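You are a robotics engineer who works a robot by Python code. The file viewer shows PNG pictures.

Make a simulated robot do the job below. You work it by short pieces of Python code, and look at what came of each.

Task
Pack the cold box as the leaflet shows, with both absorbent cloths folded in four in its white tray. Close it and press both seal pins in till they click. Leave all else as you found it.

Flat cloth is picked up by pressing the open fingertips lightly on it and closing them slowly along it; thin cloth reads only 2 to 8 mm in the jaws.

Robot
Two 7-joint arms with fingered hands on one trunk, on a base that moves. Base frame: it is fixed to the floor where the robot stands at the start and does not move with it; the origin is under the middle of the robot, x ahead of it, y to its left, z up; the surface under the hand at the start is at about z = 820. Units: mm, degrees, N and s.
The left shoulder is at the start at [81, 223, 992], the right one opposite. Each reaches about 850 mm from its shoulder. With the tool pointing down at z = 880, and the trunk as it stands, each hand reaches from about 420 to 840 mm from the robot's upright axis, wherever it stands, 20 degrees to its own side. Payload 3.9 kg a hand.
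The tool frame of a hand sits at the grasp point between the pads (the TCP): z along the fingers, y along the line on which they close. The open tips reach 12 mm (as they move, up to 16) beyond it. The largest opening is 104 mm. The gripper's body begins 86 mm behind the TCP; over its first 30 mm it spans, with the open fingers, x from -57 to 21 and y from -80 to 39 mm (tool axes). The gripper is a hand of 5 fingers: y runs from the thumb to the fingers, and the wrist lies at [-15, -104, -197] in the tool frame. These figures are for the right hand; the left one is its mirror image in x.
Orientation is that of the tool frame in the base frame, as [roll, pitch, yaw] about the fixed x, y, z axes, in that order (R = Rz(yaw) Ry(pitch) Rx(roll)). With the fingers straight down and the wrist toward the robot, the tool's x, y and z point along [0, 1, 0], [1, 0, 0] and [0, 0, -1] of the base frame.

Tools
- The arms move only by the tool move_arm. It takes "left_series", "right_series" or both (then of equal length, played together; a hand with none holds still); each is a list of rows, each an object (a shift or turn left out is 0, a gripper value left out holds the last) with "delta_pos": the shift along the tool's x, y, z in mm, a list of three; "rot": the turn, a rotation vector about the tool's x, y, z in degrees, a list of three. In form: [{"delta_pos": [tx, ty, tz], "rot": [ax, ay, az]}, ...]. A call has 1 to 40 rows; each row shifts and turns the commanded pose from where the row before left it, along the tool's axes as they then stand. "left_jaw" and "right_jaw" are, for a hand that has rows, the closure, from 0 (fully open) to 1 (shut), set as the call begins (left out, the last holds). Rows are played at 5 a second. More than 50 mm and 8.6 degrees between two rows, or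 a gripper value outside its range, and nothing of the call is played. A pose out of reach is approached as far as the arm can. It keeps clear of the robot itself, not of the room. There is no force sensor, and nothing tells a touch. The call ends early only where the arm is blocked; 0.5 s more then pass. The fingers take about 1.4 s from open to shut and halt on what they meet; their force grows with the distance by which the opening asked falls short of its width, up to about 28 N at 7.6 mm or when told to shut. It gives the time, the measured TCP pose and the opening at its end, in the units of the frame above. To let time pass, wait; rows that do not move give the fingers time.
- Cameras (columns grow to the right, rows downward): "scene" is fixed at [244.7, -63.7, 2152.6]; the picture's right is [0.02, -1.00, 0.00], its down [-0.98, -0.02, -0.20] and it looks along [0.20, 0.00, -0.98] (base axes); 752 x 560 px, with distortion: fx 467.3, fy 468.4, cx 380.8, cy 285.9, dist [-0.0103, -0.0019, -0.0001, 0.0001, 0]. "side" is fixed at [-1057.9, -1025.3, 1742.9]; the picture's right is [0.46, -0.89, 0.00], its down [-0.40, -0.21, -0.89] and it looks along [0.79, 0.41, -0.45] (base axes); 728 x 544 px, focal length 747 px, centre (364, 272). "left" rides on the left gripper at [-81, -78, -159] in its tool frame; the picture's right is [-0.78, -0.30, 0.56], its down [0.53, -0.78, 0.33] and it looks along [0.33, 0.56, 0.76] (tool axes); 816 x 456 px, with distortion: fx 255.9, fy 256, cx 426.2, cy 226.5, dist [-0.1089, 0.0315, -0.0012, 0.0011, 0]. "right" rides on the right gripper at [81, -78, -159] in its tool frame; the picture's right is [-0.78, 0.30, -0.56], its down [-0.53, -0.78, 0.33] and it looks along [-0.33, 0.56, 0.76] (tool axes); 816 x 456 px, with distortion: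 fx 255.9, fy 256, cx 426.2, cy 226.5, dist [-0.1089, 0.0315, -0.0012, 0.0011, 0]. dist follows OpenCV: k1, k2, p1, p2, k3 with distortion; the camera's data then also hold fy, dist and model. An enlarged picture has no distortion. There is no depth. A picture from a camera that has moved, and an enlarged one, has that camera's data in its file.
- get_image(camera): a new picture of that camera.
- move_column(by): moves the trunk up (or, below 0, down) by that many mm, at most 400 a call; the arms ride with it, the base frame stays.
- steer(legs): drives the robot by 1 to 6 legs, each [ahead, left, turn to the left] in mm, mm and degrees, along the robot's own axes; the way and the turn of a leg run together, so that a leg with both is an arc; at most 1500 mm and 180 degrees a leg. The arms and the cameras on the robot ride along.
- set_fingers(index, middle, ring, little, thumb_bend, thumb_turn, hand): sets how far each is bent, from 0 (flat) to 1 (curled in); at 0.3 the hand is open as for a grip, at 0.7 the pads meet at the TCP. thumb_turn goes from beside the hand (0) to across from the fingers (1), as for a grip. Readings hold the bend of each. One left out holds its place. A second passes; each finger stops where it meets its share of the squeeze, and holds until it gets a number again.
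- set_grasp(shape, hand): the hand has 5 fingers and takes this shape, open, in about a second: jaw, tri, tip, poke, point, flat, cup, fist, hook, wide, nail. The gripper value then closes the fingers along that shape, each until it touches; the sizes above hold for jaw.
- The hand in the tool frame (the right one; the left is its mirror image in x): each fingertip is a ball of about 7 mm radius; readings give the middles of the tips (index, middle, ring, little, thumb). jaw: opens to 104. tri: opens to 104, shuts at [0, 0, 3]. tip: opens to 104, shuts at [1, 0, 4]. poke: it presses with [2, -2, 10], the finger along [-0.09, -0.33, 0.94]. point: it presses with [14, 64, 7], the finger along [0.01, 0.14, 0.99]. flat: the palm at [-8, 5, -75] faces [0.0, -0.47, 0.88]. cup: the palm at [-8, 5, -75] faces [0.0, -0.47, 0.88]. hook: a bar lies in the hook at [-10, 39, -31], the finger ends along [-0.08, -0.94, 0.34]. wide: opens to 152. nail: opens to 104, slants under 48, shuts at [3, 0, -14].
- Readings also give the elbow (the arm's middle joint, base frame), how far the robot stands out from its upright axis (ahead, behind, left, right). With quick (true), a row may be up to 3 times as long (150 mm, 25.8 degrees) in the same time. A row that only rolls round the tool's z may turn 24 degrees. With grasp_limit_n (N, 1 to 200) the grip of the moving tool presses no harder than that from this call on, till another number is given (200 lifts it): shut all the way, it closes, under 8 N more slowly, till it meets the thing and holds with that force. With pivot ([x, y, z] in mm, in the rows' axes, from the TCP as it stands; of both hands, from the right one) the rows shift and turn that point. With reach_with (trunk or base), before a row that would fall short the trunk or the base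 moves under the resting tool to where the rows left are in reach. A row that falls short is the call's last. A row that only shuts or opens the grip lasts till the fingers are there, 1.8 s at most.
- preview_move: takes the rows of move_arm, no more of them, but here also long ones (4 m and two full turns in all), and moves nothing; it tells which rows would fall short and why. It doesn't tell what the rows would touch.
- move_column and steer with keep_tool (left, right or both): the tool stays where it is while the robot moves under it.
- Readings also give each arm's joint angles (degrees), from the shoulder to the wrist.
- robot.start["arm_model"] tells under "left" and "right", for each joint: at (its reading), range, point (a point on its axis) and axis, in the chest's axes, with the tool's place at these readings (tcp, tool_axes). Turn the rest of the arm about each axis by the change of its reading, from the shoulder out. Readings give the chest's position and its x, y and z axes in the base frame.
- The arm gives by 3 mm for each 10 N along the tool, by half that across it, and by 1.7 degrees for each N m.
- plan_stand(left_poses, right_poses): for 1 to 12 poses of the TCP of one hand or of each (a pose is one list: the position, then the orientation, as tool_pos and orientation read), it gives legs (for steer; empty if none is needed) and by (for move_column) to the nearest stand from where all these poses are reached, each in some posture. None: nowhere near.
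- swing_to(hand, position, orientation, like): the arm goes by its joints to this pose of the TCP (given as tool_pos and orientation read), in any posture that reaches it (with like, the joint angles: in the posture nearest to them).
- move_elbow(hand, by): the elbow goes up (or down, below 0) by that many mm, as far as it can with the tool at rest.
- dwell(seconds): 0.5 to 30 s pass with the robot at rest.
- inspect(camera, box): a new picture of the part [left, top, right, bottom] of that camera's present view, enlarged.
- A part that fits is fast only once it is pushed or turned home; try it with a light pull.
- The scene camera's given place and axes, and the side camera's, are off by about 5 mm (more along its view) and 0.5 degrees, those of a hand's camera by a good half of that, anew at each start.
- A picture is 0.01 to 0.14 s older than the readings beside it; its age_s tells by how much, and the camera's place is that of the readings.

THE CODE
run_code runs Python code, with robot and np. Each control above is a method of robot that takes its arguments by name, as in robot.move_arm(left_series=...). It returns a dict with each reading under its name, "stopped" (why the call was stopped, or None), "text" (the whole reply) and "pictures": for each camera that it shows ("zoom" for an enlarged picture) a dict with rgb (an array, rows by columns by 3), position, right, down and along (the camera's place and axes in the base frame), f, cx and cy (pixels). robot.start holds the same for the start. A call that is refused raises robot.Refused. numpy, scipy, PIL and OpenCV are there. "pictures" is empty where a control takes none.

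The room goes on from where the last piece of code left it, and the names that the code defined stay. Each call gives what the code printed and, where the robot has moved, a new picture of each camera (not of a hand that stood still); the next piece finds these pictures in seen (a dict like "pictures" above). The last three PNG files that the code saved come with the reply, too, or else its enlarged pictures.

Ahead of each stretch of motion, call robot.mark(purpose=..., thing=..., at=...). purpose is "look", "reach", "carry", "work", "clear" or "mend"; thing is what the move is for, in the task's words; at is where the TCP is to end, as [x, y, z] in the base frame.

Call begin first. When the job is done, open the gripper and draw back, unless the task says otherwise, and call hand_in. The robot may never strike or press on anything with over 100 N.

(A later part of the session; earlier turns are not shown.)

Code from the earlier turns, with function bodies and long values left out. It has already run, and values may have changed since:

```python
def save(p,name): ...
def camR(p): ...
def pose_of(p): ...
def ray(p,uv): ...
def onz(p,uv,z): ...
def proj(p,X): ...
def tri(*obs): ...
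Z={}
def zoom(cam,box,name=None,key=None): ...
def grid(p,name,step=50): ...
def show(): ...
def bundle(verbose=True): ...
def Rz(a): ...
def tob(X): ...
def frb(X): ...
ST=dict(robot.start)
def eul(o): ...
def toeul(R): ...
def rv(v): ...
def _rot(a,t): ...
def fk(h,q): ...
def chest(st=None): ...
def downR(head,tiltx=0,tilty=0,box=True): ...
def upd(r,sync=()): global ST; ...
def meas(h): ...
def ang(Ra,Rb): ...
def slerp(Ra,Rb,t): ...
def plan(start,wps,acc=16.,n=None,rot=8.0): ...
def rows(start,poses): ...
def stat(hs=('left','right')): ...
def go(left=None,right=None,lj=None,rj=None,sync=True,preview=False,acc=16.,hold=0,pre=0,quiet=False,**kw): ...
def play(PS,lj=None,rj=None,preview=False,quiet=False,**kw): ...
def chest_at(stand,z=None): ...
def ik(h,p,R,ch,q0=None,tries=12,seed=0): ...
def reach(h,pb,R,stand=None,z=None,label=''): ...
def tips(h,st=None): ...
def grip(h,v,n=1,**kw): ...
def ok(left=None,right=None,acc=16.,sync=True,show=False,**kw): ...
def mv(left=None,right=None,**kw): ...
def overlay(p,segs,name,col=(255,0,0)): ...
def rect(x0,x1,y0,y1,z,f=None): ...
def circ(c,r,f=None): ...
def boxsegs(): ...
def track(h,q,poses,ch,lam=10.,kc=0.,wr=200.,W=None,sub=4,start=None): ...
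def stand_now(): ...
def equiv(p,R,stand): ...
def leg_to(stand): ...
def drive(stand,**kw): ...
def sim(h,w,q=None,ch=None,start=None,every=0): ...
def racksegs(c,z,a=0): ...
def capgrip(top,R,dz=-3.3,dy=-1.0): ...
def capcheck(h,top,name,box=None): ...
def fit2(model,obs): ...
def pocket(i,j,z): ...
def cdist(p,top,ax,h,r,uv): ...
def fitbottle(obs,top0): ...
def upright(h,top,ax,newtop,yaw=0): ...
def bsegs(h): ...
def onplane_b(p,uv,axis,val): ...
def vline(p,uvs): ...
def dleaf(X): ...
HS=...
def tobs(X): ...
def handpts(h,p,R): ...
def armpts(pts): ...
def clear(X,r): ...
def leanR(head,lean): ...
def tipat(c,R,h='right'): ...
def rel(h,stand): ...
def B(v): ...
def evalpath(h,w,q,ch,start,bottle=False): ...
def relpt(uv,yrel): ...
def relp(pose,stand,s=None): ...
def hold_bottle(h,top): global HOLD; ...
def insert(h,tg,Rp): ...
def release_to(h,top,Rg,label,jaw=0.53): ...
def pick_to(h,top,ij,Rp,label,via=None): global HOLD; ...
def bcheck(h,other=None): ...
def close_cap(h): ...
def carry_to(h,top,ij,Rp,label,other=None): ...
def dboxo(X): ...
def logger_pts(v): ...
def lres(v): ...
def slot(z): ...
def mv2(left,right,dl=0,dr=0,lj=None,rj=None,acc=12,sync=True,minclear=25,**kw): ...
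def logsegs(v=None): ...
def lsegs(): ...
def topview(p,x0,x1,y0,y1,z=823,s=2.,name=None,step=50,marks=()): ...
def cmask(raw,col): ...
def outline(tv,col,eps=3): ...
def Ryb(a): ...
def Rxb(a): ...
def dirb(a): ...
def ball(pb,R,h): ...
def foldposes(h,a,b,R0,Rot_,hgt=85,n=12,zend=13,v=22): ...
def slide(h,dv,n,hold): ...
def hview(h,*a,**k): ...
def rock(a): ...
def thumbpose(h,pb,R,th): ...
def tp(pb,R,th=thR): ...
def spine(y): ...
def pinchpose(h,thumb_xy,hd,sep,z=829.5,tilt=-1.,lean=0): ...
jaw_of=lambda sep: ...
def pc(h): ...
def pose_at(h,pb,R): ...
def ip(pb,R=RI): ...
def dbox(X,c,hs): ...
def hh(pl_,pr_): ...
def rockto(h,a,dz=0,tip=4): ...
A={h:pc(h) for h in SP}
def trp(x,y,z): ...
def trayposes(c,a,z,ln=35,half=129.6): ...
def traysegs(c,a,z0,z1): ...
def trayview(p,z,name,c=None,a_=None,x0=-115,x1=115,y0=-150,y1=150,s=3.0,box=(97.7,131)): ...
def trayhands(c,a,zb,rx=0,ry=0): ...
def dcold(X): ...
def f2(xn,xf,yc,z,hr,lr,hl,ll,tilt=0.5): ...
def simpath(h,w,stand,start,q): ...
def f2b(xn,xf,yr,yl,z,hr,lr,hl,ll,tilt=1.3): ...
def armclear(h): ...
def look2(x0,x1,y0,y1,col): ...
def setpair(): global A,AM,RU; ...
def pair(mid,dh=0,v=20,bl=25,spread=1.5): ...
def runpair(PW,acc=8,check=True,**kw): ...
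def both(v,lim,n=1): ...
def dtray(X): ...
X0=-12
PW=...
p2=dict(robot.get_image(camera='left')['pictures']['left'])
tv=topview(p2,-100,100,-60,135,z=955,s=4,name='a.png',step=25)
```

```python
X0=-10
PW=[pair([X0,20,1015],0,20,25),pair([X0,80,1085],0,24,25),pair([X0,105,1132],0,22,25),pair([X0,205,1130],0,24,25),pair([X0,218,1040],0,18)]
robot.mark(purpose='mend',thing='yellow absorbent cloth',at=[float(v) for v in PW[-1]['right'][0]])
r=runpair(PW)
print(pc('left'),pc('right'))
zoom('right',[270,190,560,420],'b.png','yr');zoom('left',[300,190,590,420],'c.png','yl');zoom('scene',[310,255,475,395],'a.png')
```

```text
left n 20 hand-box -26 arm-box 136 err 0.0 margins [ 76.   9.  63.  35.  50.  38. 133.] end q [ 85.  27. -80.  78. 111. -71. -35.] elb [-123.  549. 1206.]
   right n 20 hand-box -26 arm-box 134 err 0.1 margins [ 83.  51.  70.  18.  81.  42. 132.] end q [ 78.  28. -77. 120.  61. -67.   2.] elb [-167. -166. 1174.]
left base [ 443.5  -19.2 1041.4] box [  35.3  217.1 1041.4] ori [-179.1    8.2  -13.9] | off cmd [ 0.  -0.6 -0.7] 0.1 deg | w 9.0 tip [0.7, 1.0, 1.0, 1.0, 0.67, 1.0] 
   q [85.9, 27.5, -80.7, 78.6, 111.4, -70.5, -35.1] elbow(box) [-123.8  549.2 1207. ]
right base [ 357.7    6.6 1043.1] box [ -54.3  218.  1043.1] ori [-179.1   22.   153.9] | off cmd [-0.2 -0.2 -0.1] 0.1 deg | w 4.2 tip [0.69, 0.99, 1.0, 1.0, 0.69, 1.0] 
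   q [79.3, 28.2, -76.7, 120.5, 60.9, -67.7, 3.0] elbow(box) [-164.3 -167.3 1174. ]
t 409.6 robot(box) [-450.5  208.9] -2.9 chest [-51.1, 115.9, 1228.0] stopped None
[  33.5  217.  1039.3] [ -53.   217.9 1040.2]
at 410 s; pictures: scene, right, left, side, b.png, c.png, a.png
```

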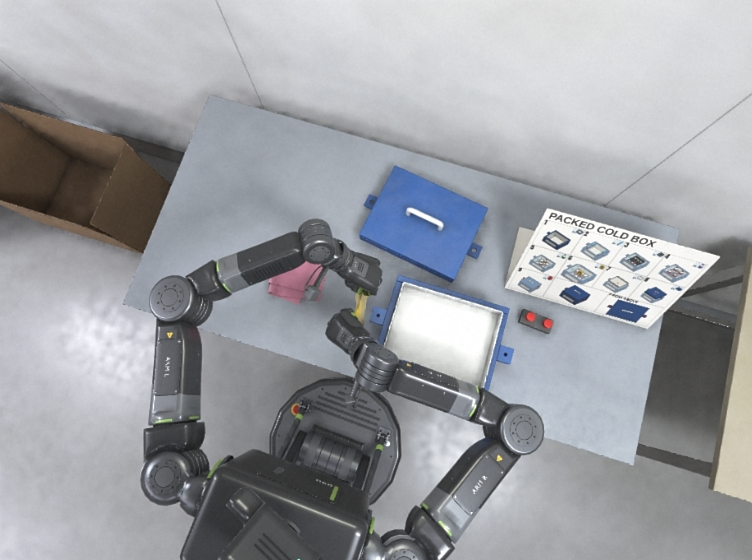

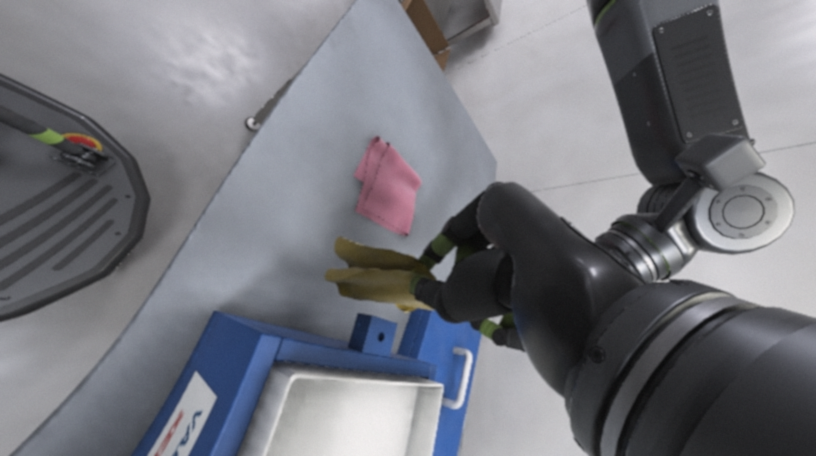

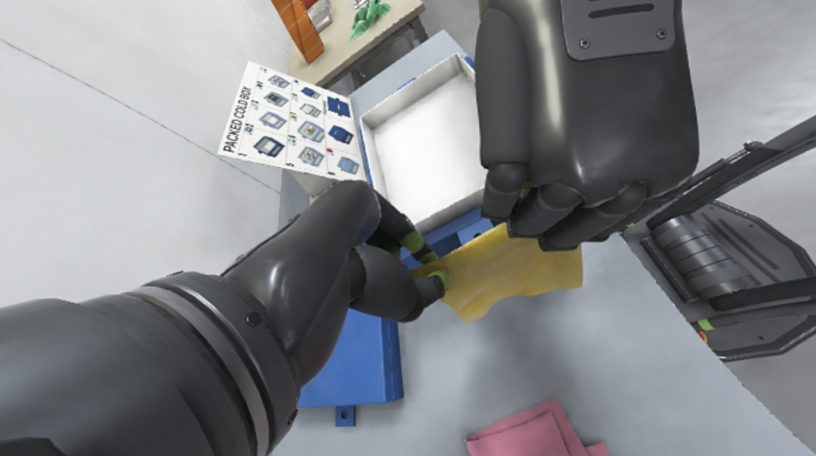

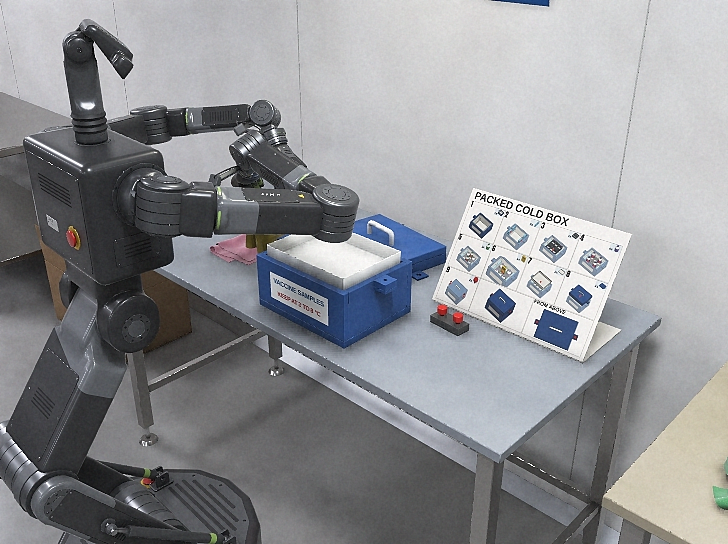

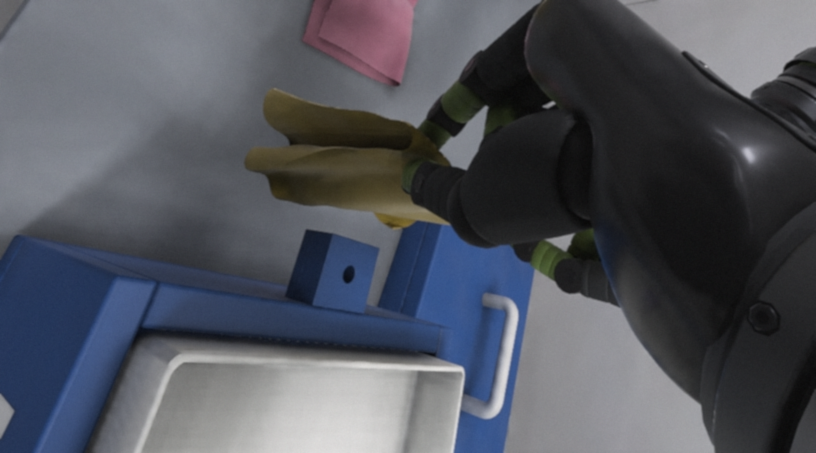

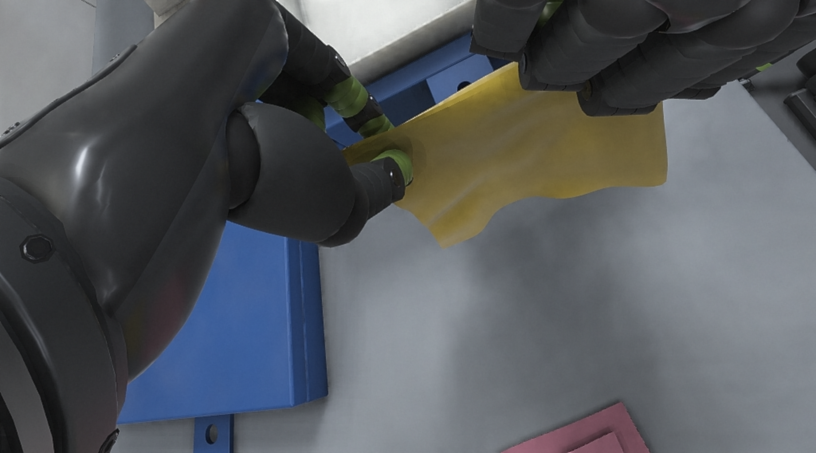

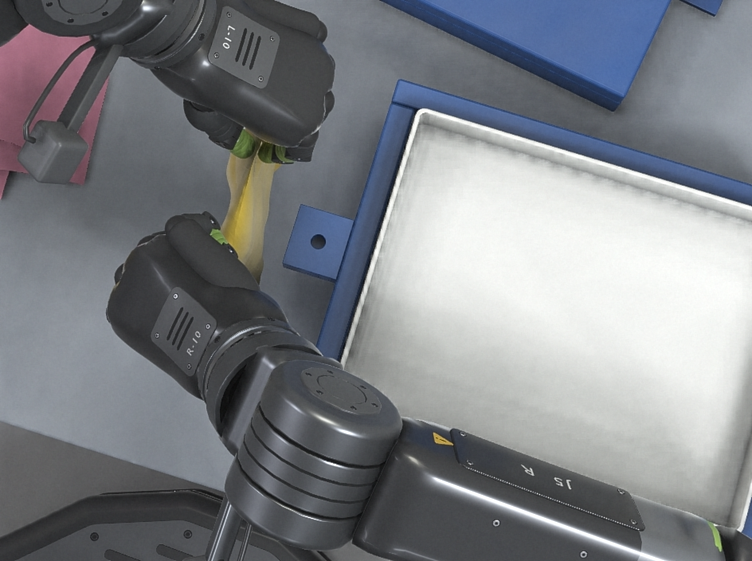

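```python
zoom('right',[375,280,445,325],'a.png','yr2');zoom('side',[230,215,300,268],'b.png','ys2');zoom('left',[425,275,505,330],'c.png','yl2')
```

```text
at 410 s; pictures: a.png, b.png, c.png
```

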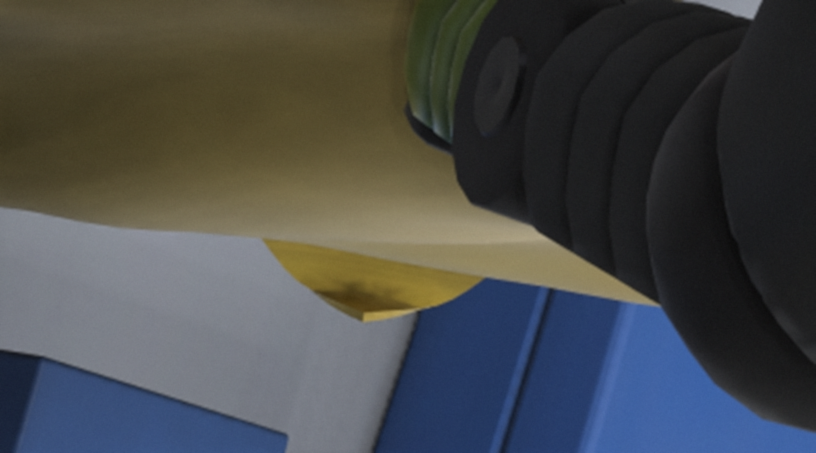

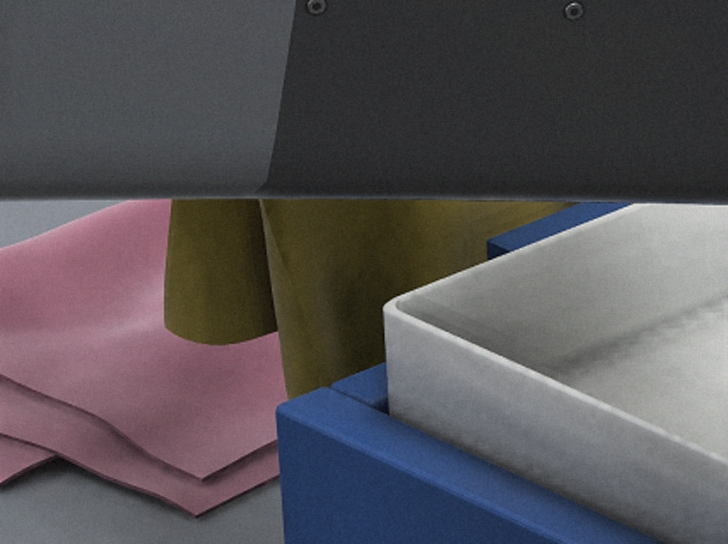

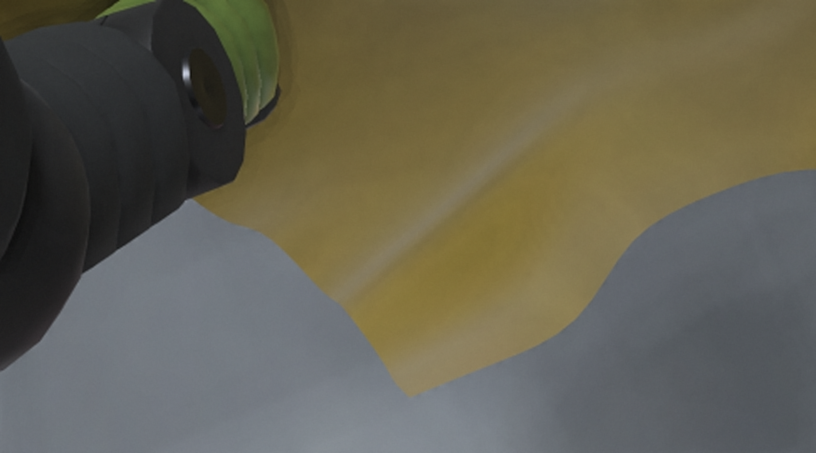

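```python
PW=[pair([X0,215,1137],0,24,25),pair([X0,15,1137],0,32)]
robot.mark(purpose='mend',thing='yellow absorbent cloth',at=[float(v) for v in pair([X0,-215,1137])['right'][0]])
r=runpair(PW)
s=stand_now();drive((s[0],s[1]-230,s[2]))
print(pc('left'),pc('right'))
setpair()
PW=[pair([X0,-216,1048],0,20,20),pair([X0,-130,1036],0,16,25),pair([X0,-70,998],0,15,20),pair([X0,-30,974],0,12,15),pair([X0,22,968],0,10)]
for h in A:
    ps=plan(meas(h),[w[h] for w in PW],8);print(h,min((dtray(handpts(h,*a)[0])-HS[:,3]).min() for a in ps))
    simpath(h,[w[h] for w in PW],tuple(stand_now()),meas(h),ST[h+'_joint angles'])
zoom('right',[270,190,560,420],'b.png','yr');zoom('left',[300,190,590,420],'c.png','yl')
```

```text
left n 13 hand-box 67 arm-box 269 err 0.1 margins [ 73.  14.  66.  40.  48.  37. 137.] end q [ 97.  -9. -80.  42. 114. -75. -32.] elb [-115.  346. 1274.]
   right n 13 hand-box 70 arm-box 140 err 0.1 margins [ 82.  51.  70.  21.  68.  42. 143.] end q [ 81.  62. -59. 122.  96. -70. -29.] elb [-296. -302. 1216.]
left base [ 387.2 -213.9 1138.8] box [  35.3   14.4 1138.8] ori [-179.1    8.1  -13.9] | off cmd [ 0.1 -0.3 -0.3] 0.1 deg | w 9.0 tip [0.7, 1.0, 1.0, 1.0, 0.67, 1.0] 
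   q [99.2, -7.6, -82.8, 44.0, 117.3, -73.4, -31.5] elbow(box) [-114.6  352.  1280. ]
right base [ 301.8 -188.1 1139.5] box [ -53.9   15.5 1139.5] ori [-179.    21.6  154.1] | off cmd [ 0.6 -0.3 -0.4] 0.4 deg | w 4.2 tip [0.69, 0.99, 1.0, 1.0, 0.69, 1.0] 
   q [82.5, 61.1, -59.3, 122.4, 95.4, -70.9, -28.0] elbow(box) [-290.9 -301.8 1215. ]
t 414.0 robot(box) [-450.5  208.9] -2.9 chest [-52.4, 113.8, 1229.3] stopped None
leg [11.5, -229.7, 0.0]
{}
left base [ 325.1 -432.2 1139.4] box [  36.3 -212.5 1139.4] ori [-179.     8.2  -13.8] | off cmd [0. 0. 0.] 0.0 deg | w 9.0 tip [0.7, 1.0, 1.0, 1.0, 0.67, 1.0] 
   q [99.3, -7.7, -82.8, 43.9, 117.3, -73.6, -31.5] elbow(box) [-114.3  124.1 1281. ]
right base [ 239.6 -406.6 1139.7] box [ -53.  -211.7 1139.7] ori [-179.    21.6  154.1] | off cmd [0. 0. 0.] 0.0 deg | w 4.2 tip [0.69, 0.99, 1.0, 1.0, 0.69, 1.0] 
   q [82.5, 61.0, -59.3, 122.4, 95.4, -71.0, -27.9] elbow(box) [-289.6 -529.4 1215. ]
t 416.6 robot(box) [-452.   -20.4] -2.5 chest [-115.0, -105.7, 1229.3] stopped None
[  34.5 -212.7 1137.3] [ -51.7 -211.8 1136.8]
{'left': array([  34.5, -212.7, 1137.3]), 'right': array([ -51.7, -211.8, 1136.8])}
left 3.627853819712765
   left n 25 hand-box -28 arm-box 130 err 0.1 margins [ 72.  14.  59.  39.  47.  41. 128.] end q [ 81.  31. -88.  77. 114. -64. -44.] elb [-137.  341. 1187.]
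right 12.426770092637508
   right n 25 hand-box -28 arm-box 119 err 0.0 margins [ 89.  46.  69.  18.  69.  45. 141.] end q [ 66.  23. -78. 115.  48. -66.   1.] elb [-171. -363. 1111.]
at 418 s; pictures: scene, right, left, side, b.png, c.png
```

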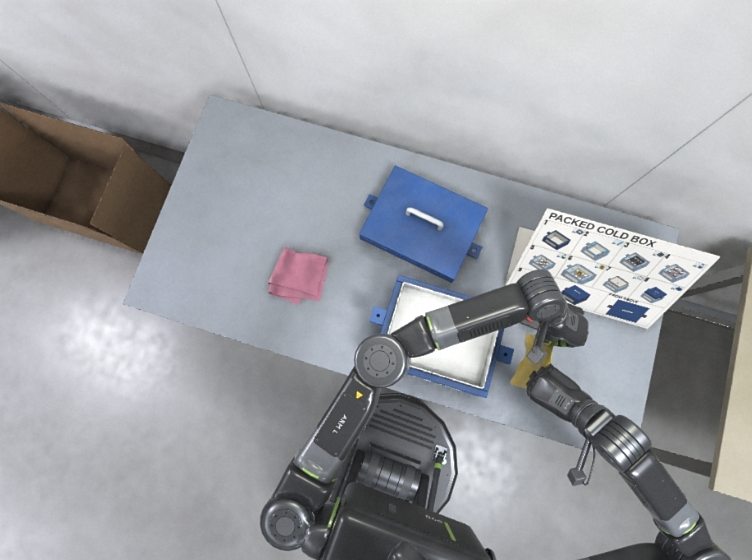

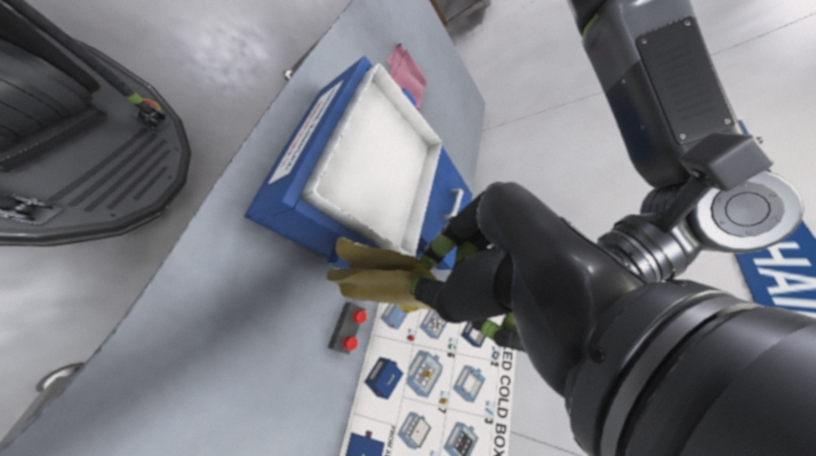

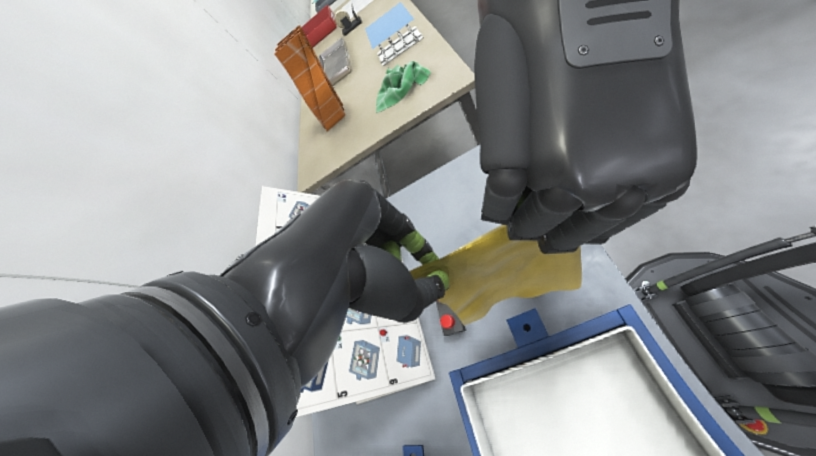

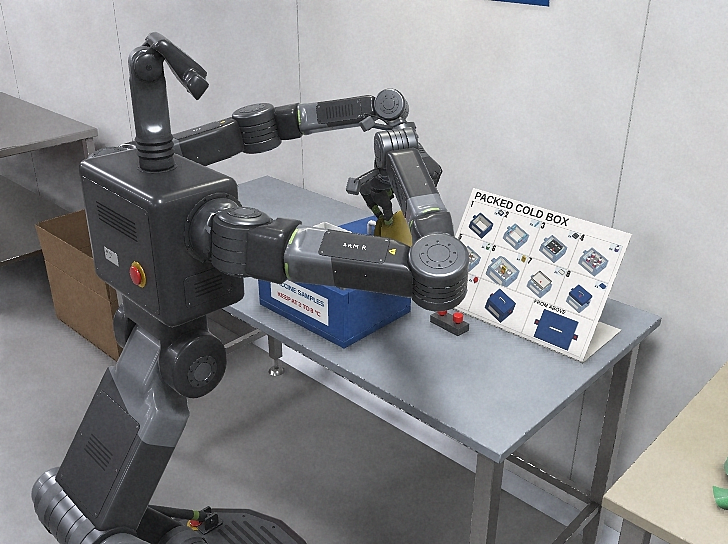

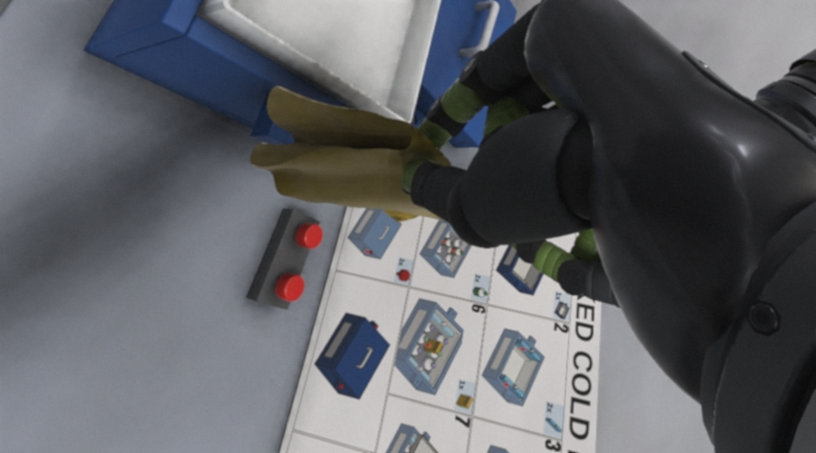

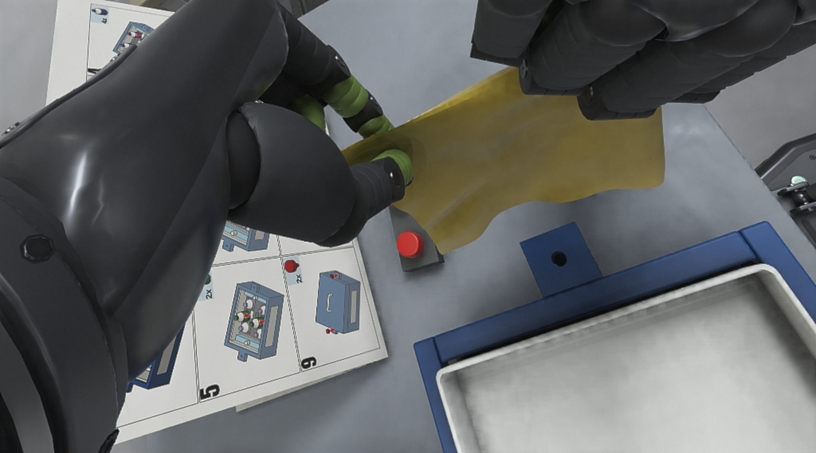

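```python
X0=-11
PW=[pair([X0,-220,1048],0,20,15),pair([X0,-130,1036],0,16,25),pair([X0,-70,998],0,15,20),pair([X0,-30,974],0,12,15),pair([X0,20,968],0,10)]
robot.mark(purpose='carry',thing='yellow absorbent cloth',at=[float(v) for v in PW[-1]['right'][0]])
r=runpair(PW,check=False)
print(pc('left'),pc('right'))
zoom('right',[300,220,590,456],'b.png','yr');zoom('left',[300,130,590,360],'c.png','yl');zoom('scene',[360,265,525,405],'a.png','ysc')
```

```text
left base [ 387.5 -208.8  970.2] box [ 34.1  19.4 970.2] ori [-179.     8.2  -13.8] | off cmd [-0.5 -0.2  0.1] 0.0 deg | w 9.0 tip [0.7, 1.0, 1.0, 1.0, 0.67, 1.0] 
   q [81.7, 31.4, -87.2, 79.4, 112.7, -63.6, -42.3] elbow(box) [-135.9  342.7 1186. ]
right base [ 300.8 -183.3  970.7] box [-56.2  19.8 970.7] ori [-179.    21.6  154.2] | off cmd [-0.3 -0.7 -0.2] 0.1 deg | w 0.0 tip [0.66, 0.99, 1.0, 1.0, 0.7, 1.0] 
   q [66.2, 22.8, -77.3, 116.5, 47.9, -67.4, 1.3] elbow(box) [-171.4 -366.1 1106. ]
t 424.6 robot(box) [-452.   -20.3] -2.5 chest [-114.2, -103.0, 1229.1] stopped None
[ 32.4  19.3 968.1] [-55.4  19.6 967.1]
at 425 s; pictures: scene, right, left, side, b.png, c.png, a.png
```

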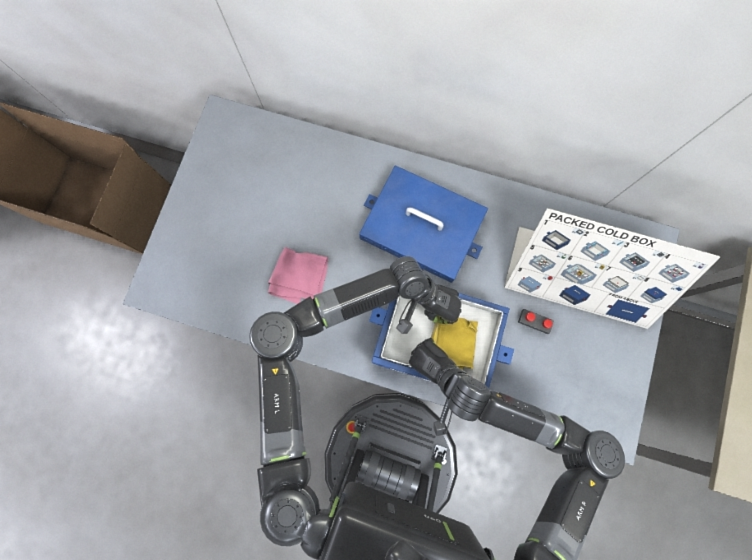

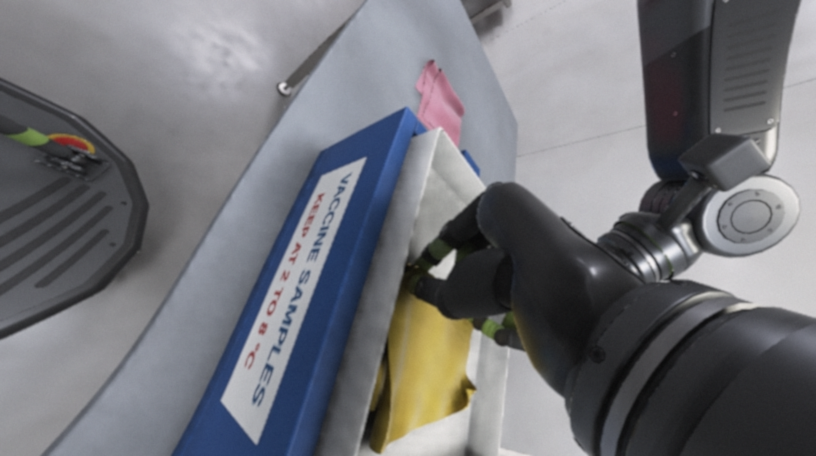

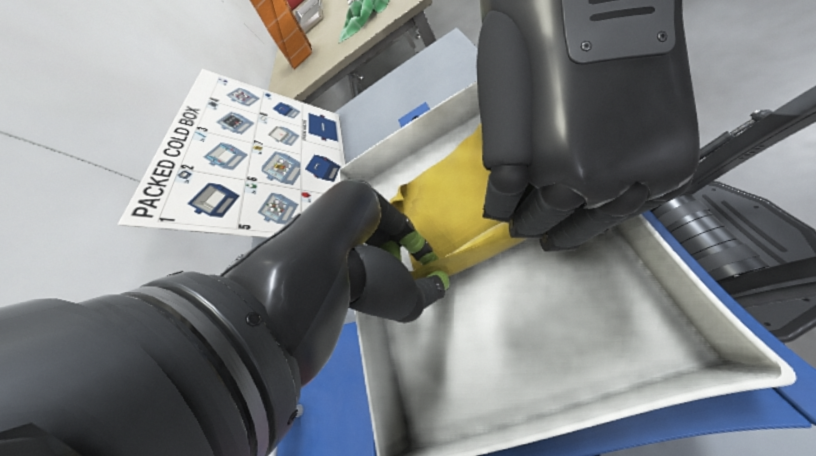

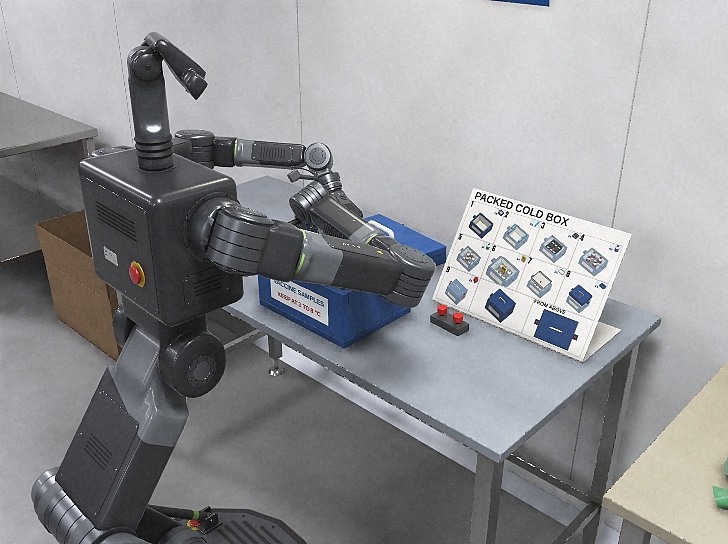

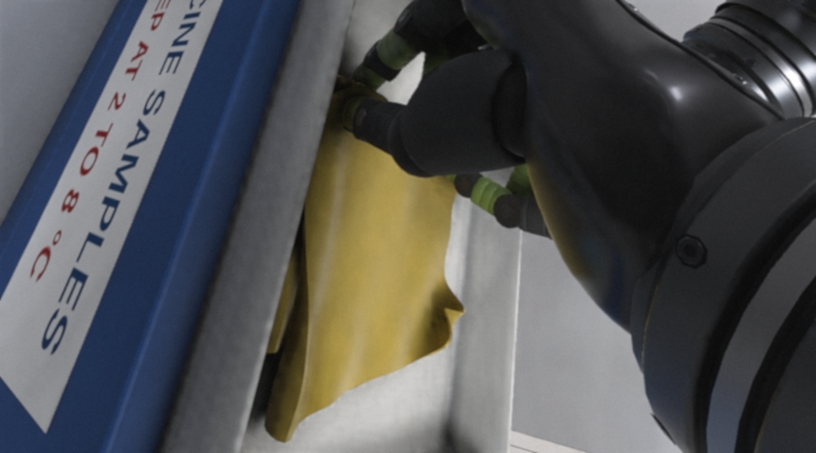

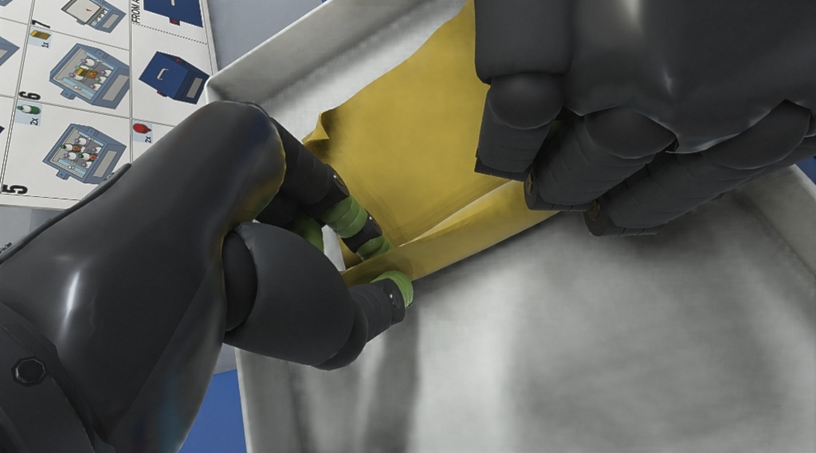

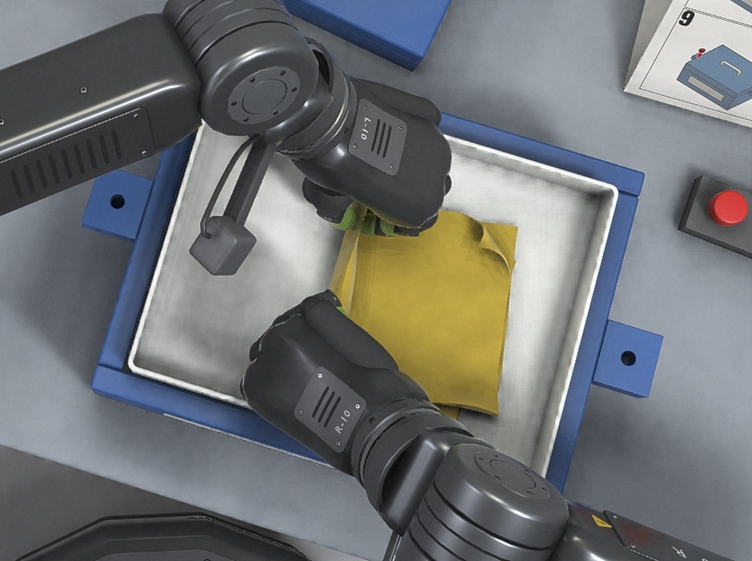

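```python
p=zoom('scene',[435,305,490,375],'b.png','ysc2')
tv=topview(p,-100,90,-120,20,z=956,s=5,name='a.png',step=25);outline(tv,'y',1.5)
X,e=tri((Z['ysc'],(478,247)),(Z['yr'],(443,309)));print('tip',tob(X).round(1),e.round(1))
X,e=tri((Z['ysc'],(498,414)),(Z['yr'],(283,441)));print('near top end',tob(X).round(1),e.round(1))
X,e=tri((Z['ysc'],(457,419)),(Z['yr'],(268,353)));print('near bottom end',tob(X).round(1),e.round(1))
zoom('right',[360,340,500,456],'c.png','yr3')
```

```text
y area 10262 (0.15 of flat) [(45, 20), (34, 18), (28, 20), (10, 20), (16, 17), (6, 20), (-14, 20), (-23, 11), (-38, -20), (-46, -31), (-50, -33), (-54, -49), (-63, -58), (-68, -68), (-68, -76), (-60, -76), (-61, -65), (-58, -100), (60, -81), (57, -58), (58, -41), (56, -32), (48, -30), (36, -22), (27, 10), (29, 15), (44, 15), (40, 14), (44, 8)]
tip [ 38.2 -58.5 972.3] [0.3 0.3]
near top end [-58.  -97.5 969.7] [0.2 0.2]
near bottom end [-68.1 -75.2 963. ] [0. 0.]
at 425 s; pictures: b.png, a.png, c.png
```

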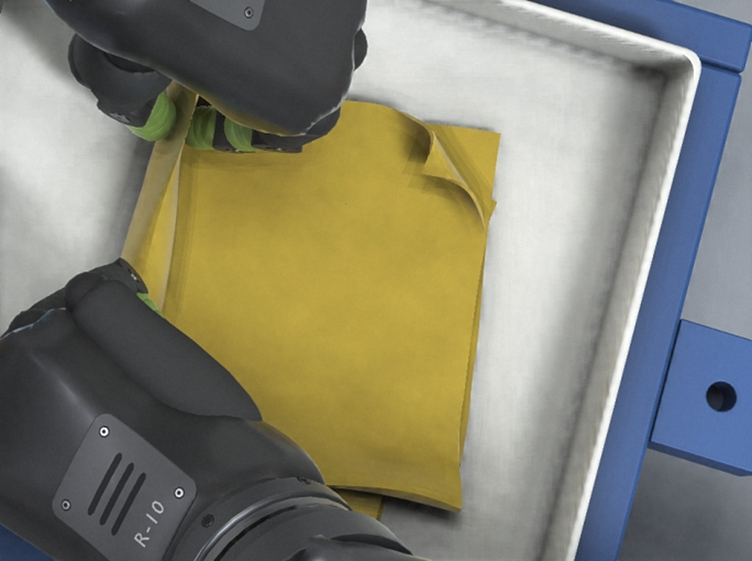

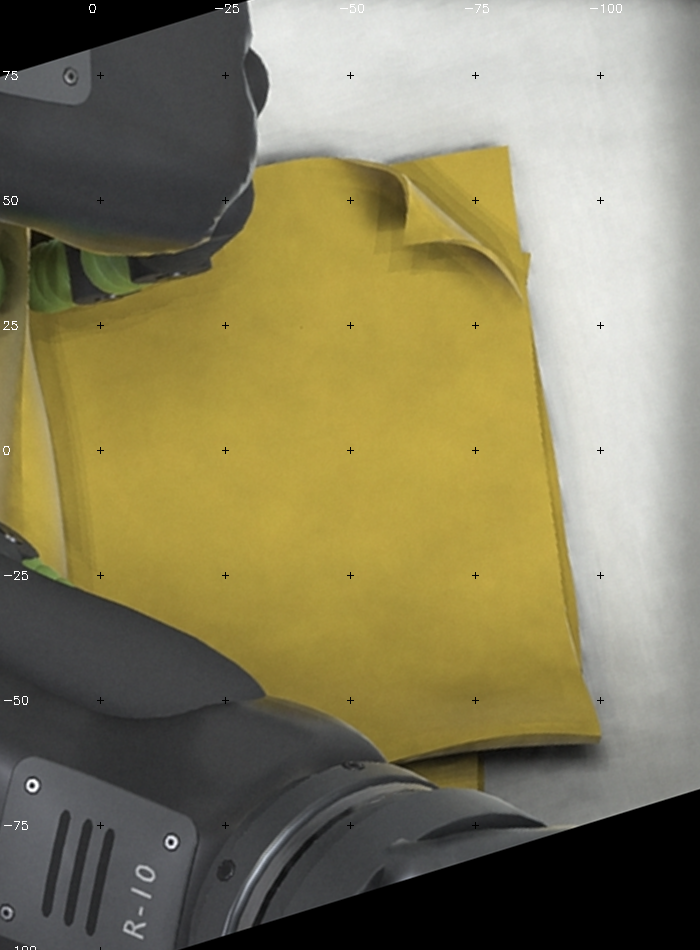

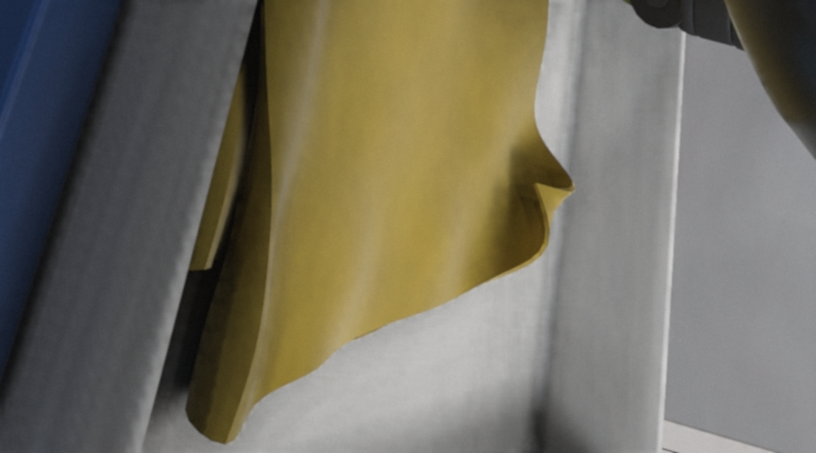

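```python
def edge_match(pa,uva,pb,uvb0,uvb1):
    "point on ray a whose image in pb lies on the line uvb0-uvb1"
    c,d=ray(pa,uva);c0,d0=ray(pb,uvb0);_,d1=ray(pb,uvb1);n=np.cross(d0,d1);return tob(c+d*((c0-c)@n)/(d@n))
for uv in[(547,10),(541,60),(535,110)]:print('far edge',edge_match(Z['yr3'],uv,Z['ysc2'],(350,101),(400,110)).round(1))
for uv in[(520,268),(480,286),(440,304),(380,330),(330,355),(290,380)]:print('end edge',edge_match(Z['yr3'],uv,Z['ysc2'],(484,228),(460,440)).round(1))
print(tobs(tips('right')).round(1),tobs(tips('left')).round(1))
```

```text
far edge [ 53.5 -15.8 962.8]
far edge [ 55.3 -29.4 961.9]
far edge [ 57.  -42.6 961.1]
end edge [ 52.7 -79.5 964.5]
end edge [ 33.  -82.5 964.1]
end edge [ 15.7 -85.2 963.7]
end edge [ -6.2 -88.6 962.8]
end edge [-23.5 -91.1 963.4]
end edge [-37.7 -92.8 965.5]
[[ -55.1   27.5  965.4]
 [ -69.2   19.8 1025.3]
 [ -57.    15.3 1038.2]
 [ -48.3   13.2 1047.6]
 [ -55.7   11.7  968.7]] [[  33.5   11.3  966.9]
 [  50.6   21.  1026.5]
 [  68.4   24.5 1030.9]
 [  80.5   25.7 1034.7]
 [  31.3   27.2  969.4]]
at 425 s; pictures: none, as the robot has not moved
```

```python
IT=np.array([-1.5,19.,3.5]);TT=np.array([-2.,-19.,1.5]) # left index/thumb tips at sep 38
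def stroke(R):
    P=[(28,-46,990),(29,-50,969.5),(47,-69,968.5),(62,-86,966.5),(66,-90,990)]
    return [(frb(p)-R@IT,R) for p in P]
for hd,tl,ln in[(-88,8,-8),(-88,8,-3),(-88,8,2),(-75,8,-3),(-100,8,-3),(-100,8,2)]:
    R=downR(hd,tl,ln);S=stroke(R)
    print(hd,tl,ln,'wall',[round((dtray(handpts('left',*a)[0])-HS[:,3]).min()) for a in S],'hh',[round(hh(a,meas('right'))) for a in S],'thumb dz %.1f'%((R@(TT-IT))[2]))
```

```text
-88 8 -8 wall [27, 9, 2, 6, 16] hh [41, 28, 36, 45, 59] thumb dz 7.3
-88 8 -3 wall [32, 14, 7, 9, 16] hh [30, 16, 21, 29, 44] thumb dz 7.3
-88 8 2 wall [37, 20, 11, 9, 16] hh [19, 4, 7, 14, 28] thumb dz 7.3
-75 8 -3 wall [32, 13, 7, 6, 17] hh [14, -2, 5, 16, 32] thumb dz 7.3
-100 8 -3 wall [33, 16, 7, 8, 12] hh [44, 27, 35, 45, 59] thumb dz 7.3
-100 8 2 wall [39, 22, 12, 10, 12] hh [33, 15, 21, 30, 45] thumb dz 7.3
at 425 s; pictures: none, as the robot has not moved
```

```python
R=downR(-100,8,-3);S=stroke(R);pl,Rl=meas('left')
W=[(pl+[0,0,32],Rl,14,12),(frb([28,-40,1000])-R@IT,R,20,10),(S[1][0],R,9,2),(S[2][0],R,8,5),(S[3][0],R,8,3),(S[4][0]+[0,0,15],R,14)]
robot.mark(purpose='work',thing='yellow absorbent cloth',at=[float(v) for v in S[3][0]])
r=mv(left=W,lj=jaw_of(38),pre=3,acc=8)
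print(tobs(tips('left')).round(1))
p=zoom('scene',[435,305,490,375],'b.png','ysc2');zoom('right',[360,340,500,456],'c.png','yr3');zoom('left',[370,190,560,360],'a.png')
```

```text
left base [ 397.6 -307.5 1011.1] box [  71.3  -72.6 1011.1] ori [-172.1    2.9  -25.8] | off cmd [ 0.3 -0.5  0.1] 0.2 deg | w 22.9 tip [0.6, 0.93, 0.95, 0.96, 0.61, 1.0] 
   q [88.9, 9.1, -88.3, 56.8, 112.1, -73.7, -51.9] elbow(box) [-101.   218.5 1221. ]
t 430.4 robot(box) [-452.   -20.3] -2.5 chest [-114.0, -103.8, 1229.4] stopped None
[[  67.6  -90.7 1004.9]
 [  81.8  -77.3 1058.2]
 [  99.2  -77.7 1066.2]
 [ 110.4  -80.  1071.8]
 [  75.   -52.9 1011.1]]
at 430 s; pictures: scene, left, side, b.png, c.png, a.png
```

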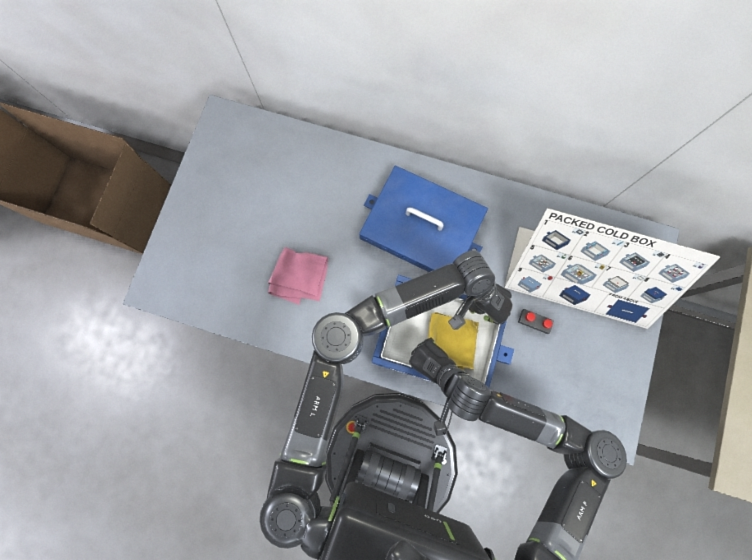

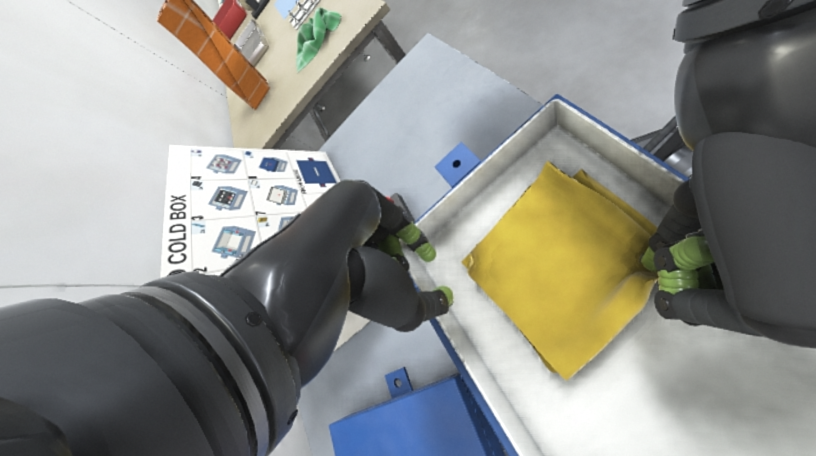

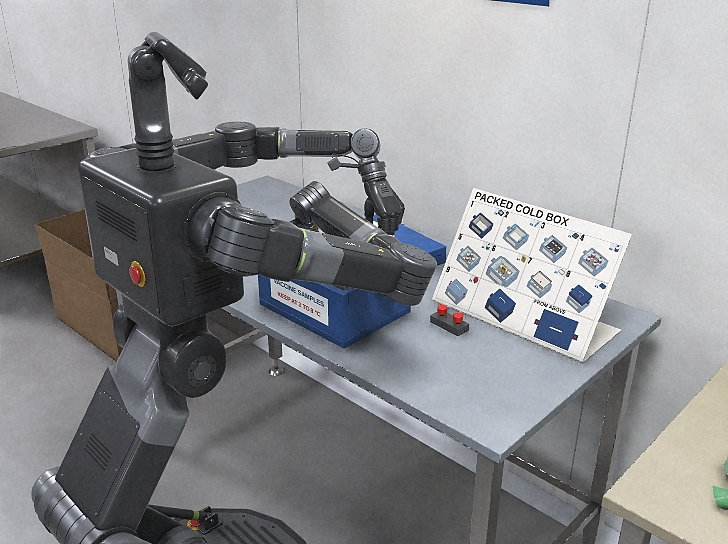

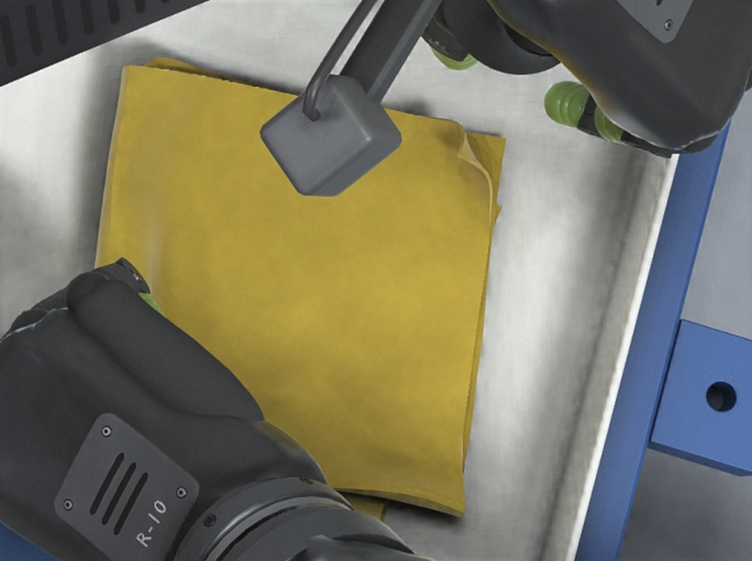

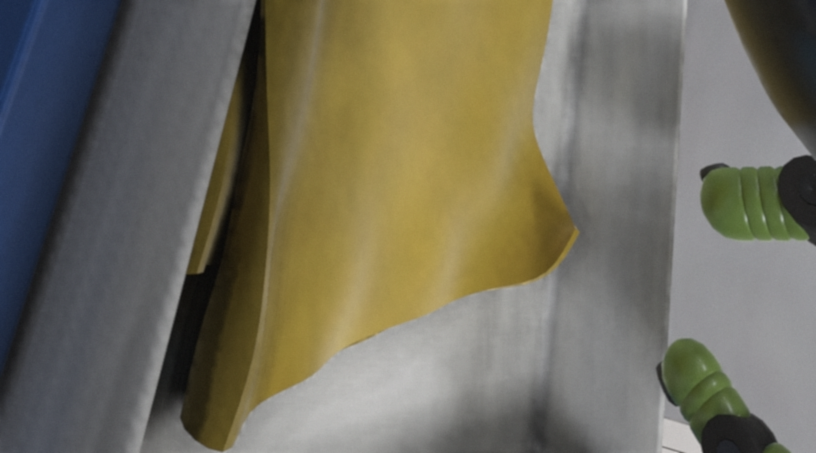

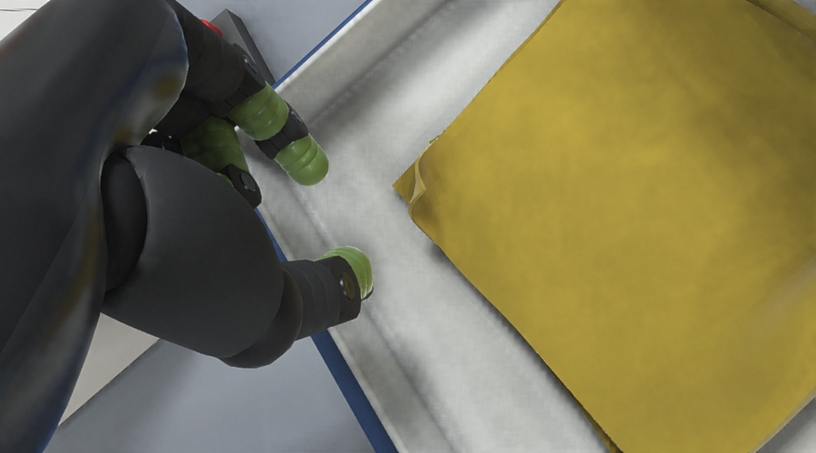

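```python
u=proj(Z['s_full'],[frb([x,y,824]) for x in(-45,165) for y in(325,530)]);p=zoom('scene',[*(u.min(0)-3),*(u.max(0)+3)],key='pk')
tv=topview(p,-45,165,325,530,z=826,s=4.5,name='a.png',step=25);outline(tv,'p',1.5)
zoom('side',[200,222,280,275],'b.png','pks');zoom('right',[395,50,485,150],'c.png','pkr')
```

```text
p area 20879 (0.31 of flat) [(136, 365), (131, 425), (121, 455), (126, 474), (126, 496), (99, 500), (12, 505), (9, 499), (-15, 496), (-18, 484), (-21, 400), (0, 399), (6, 347), (88, 354)]
at 430 s; pictures: a.png, b.png, c.png
```

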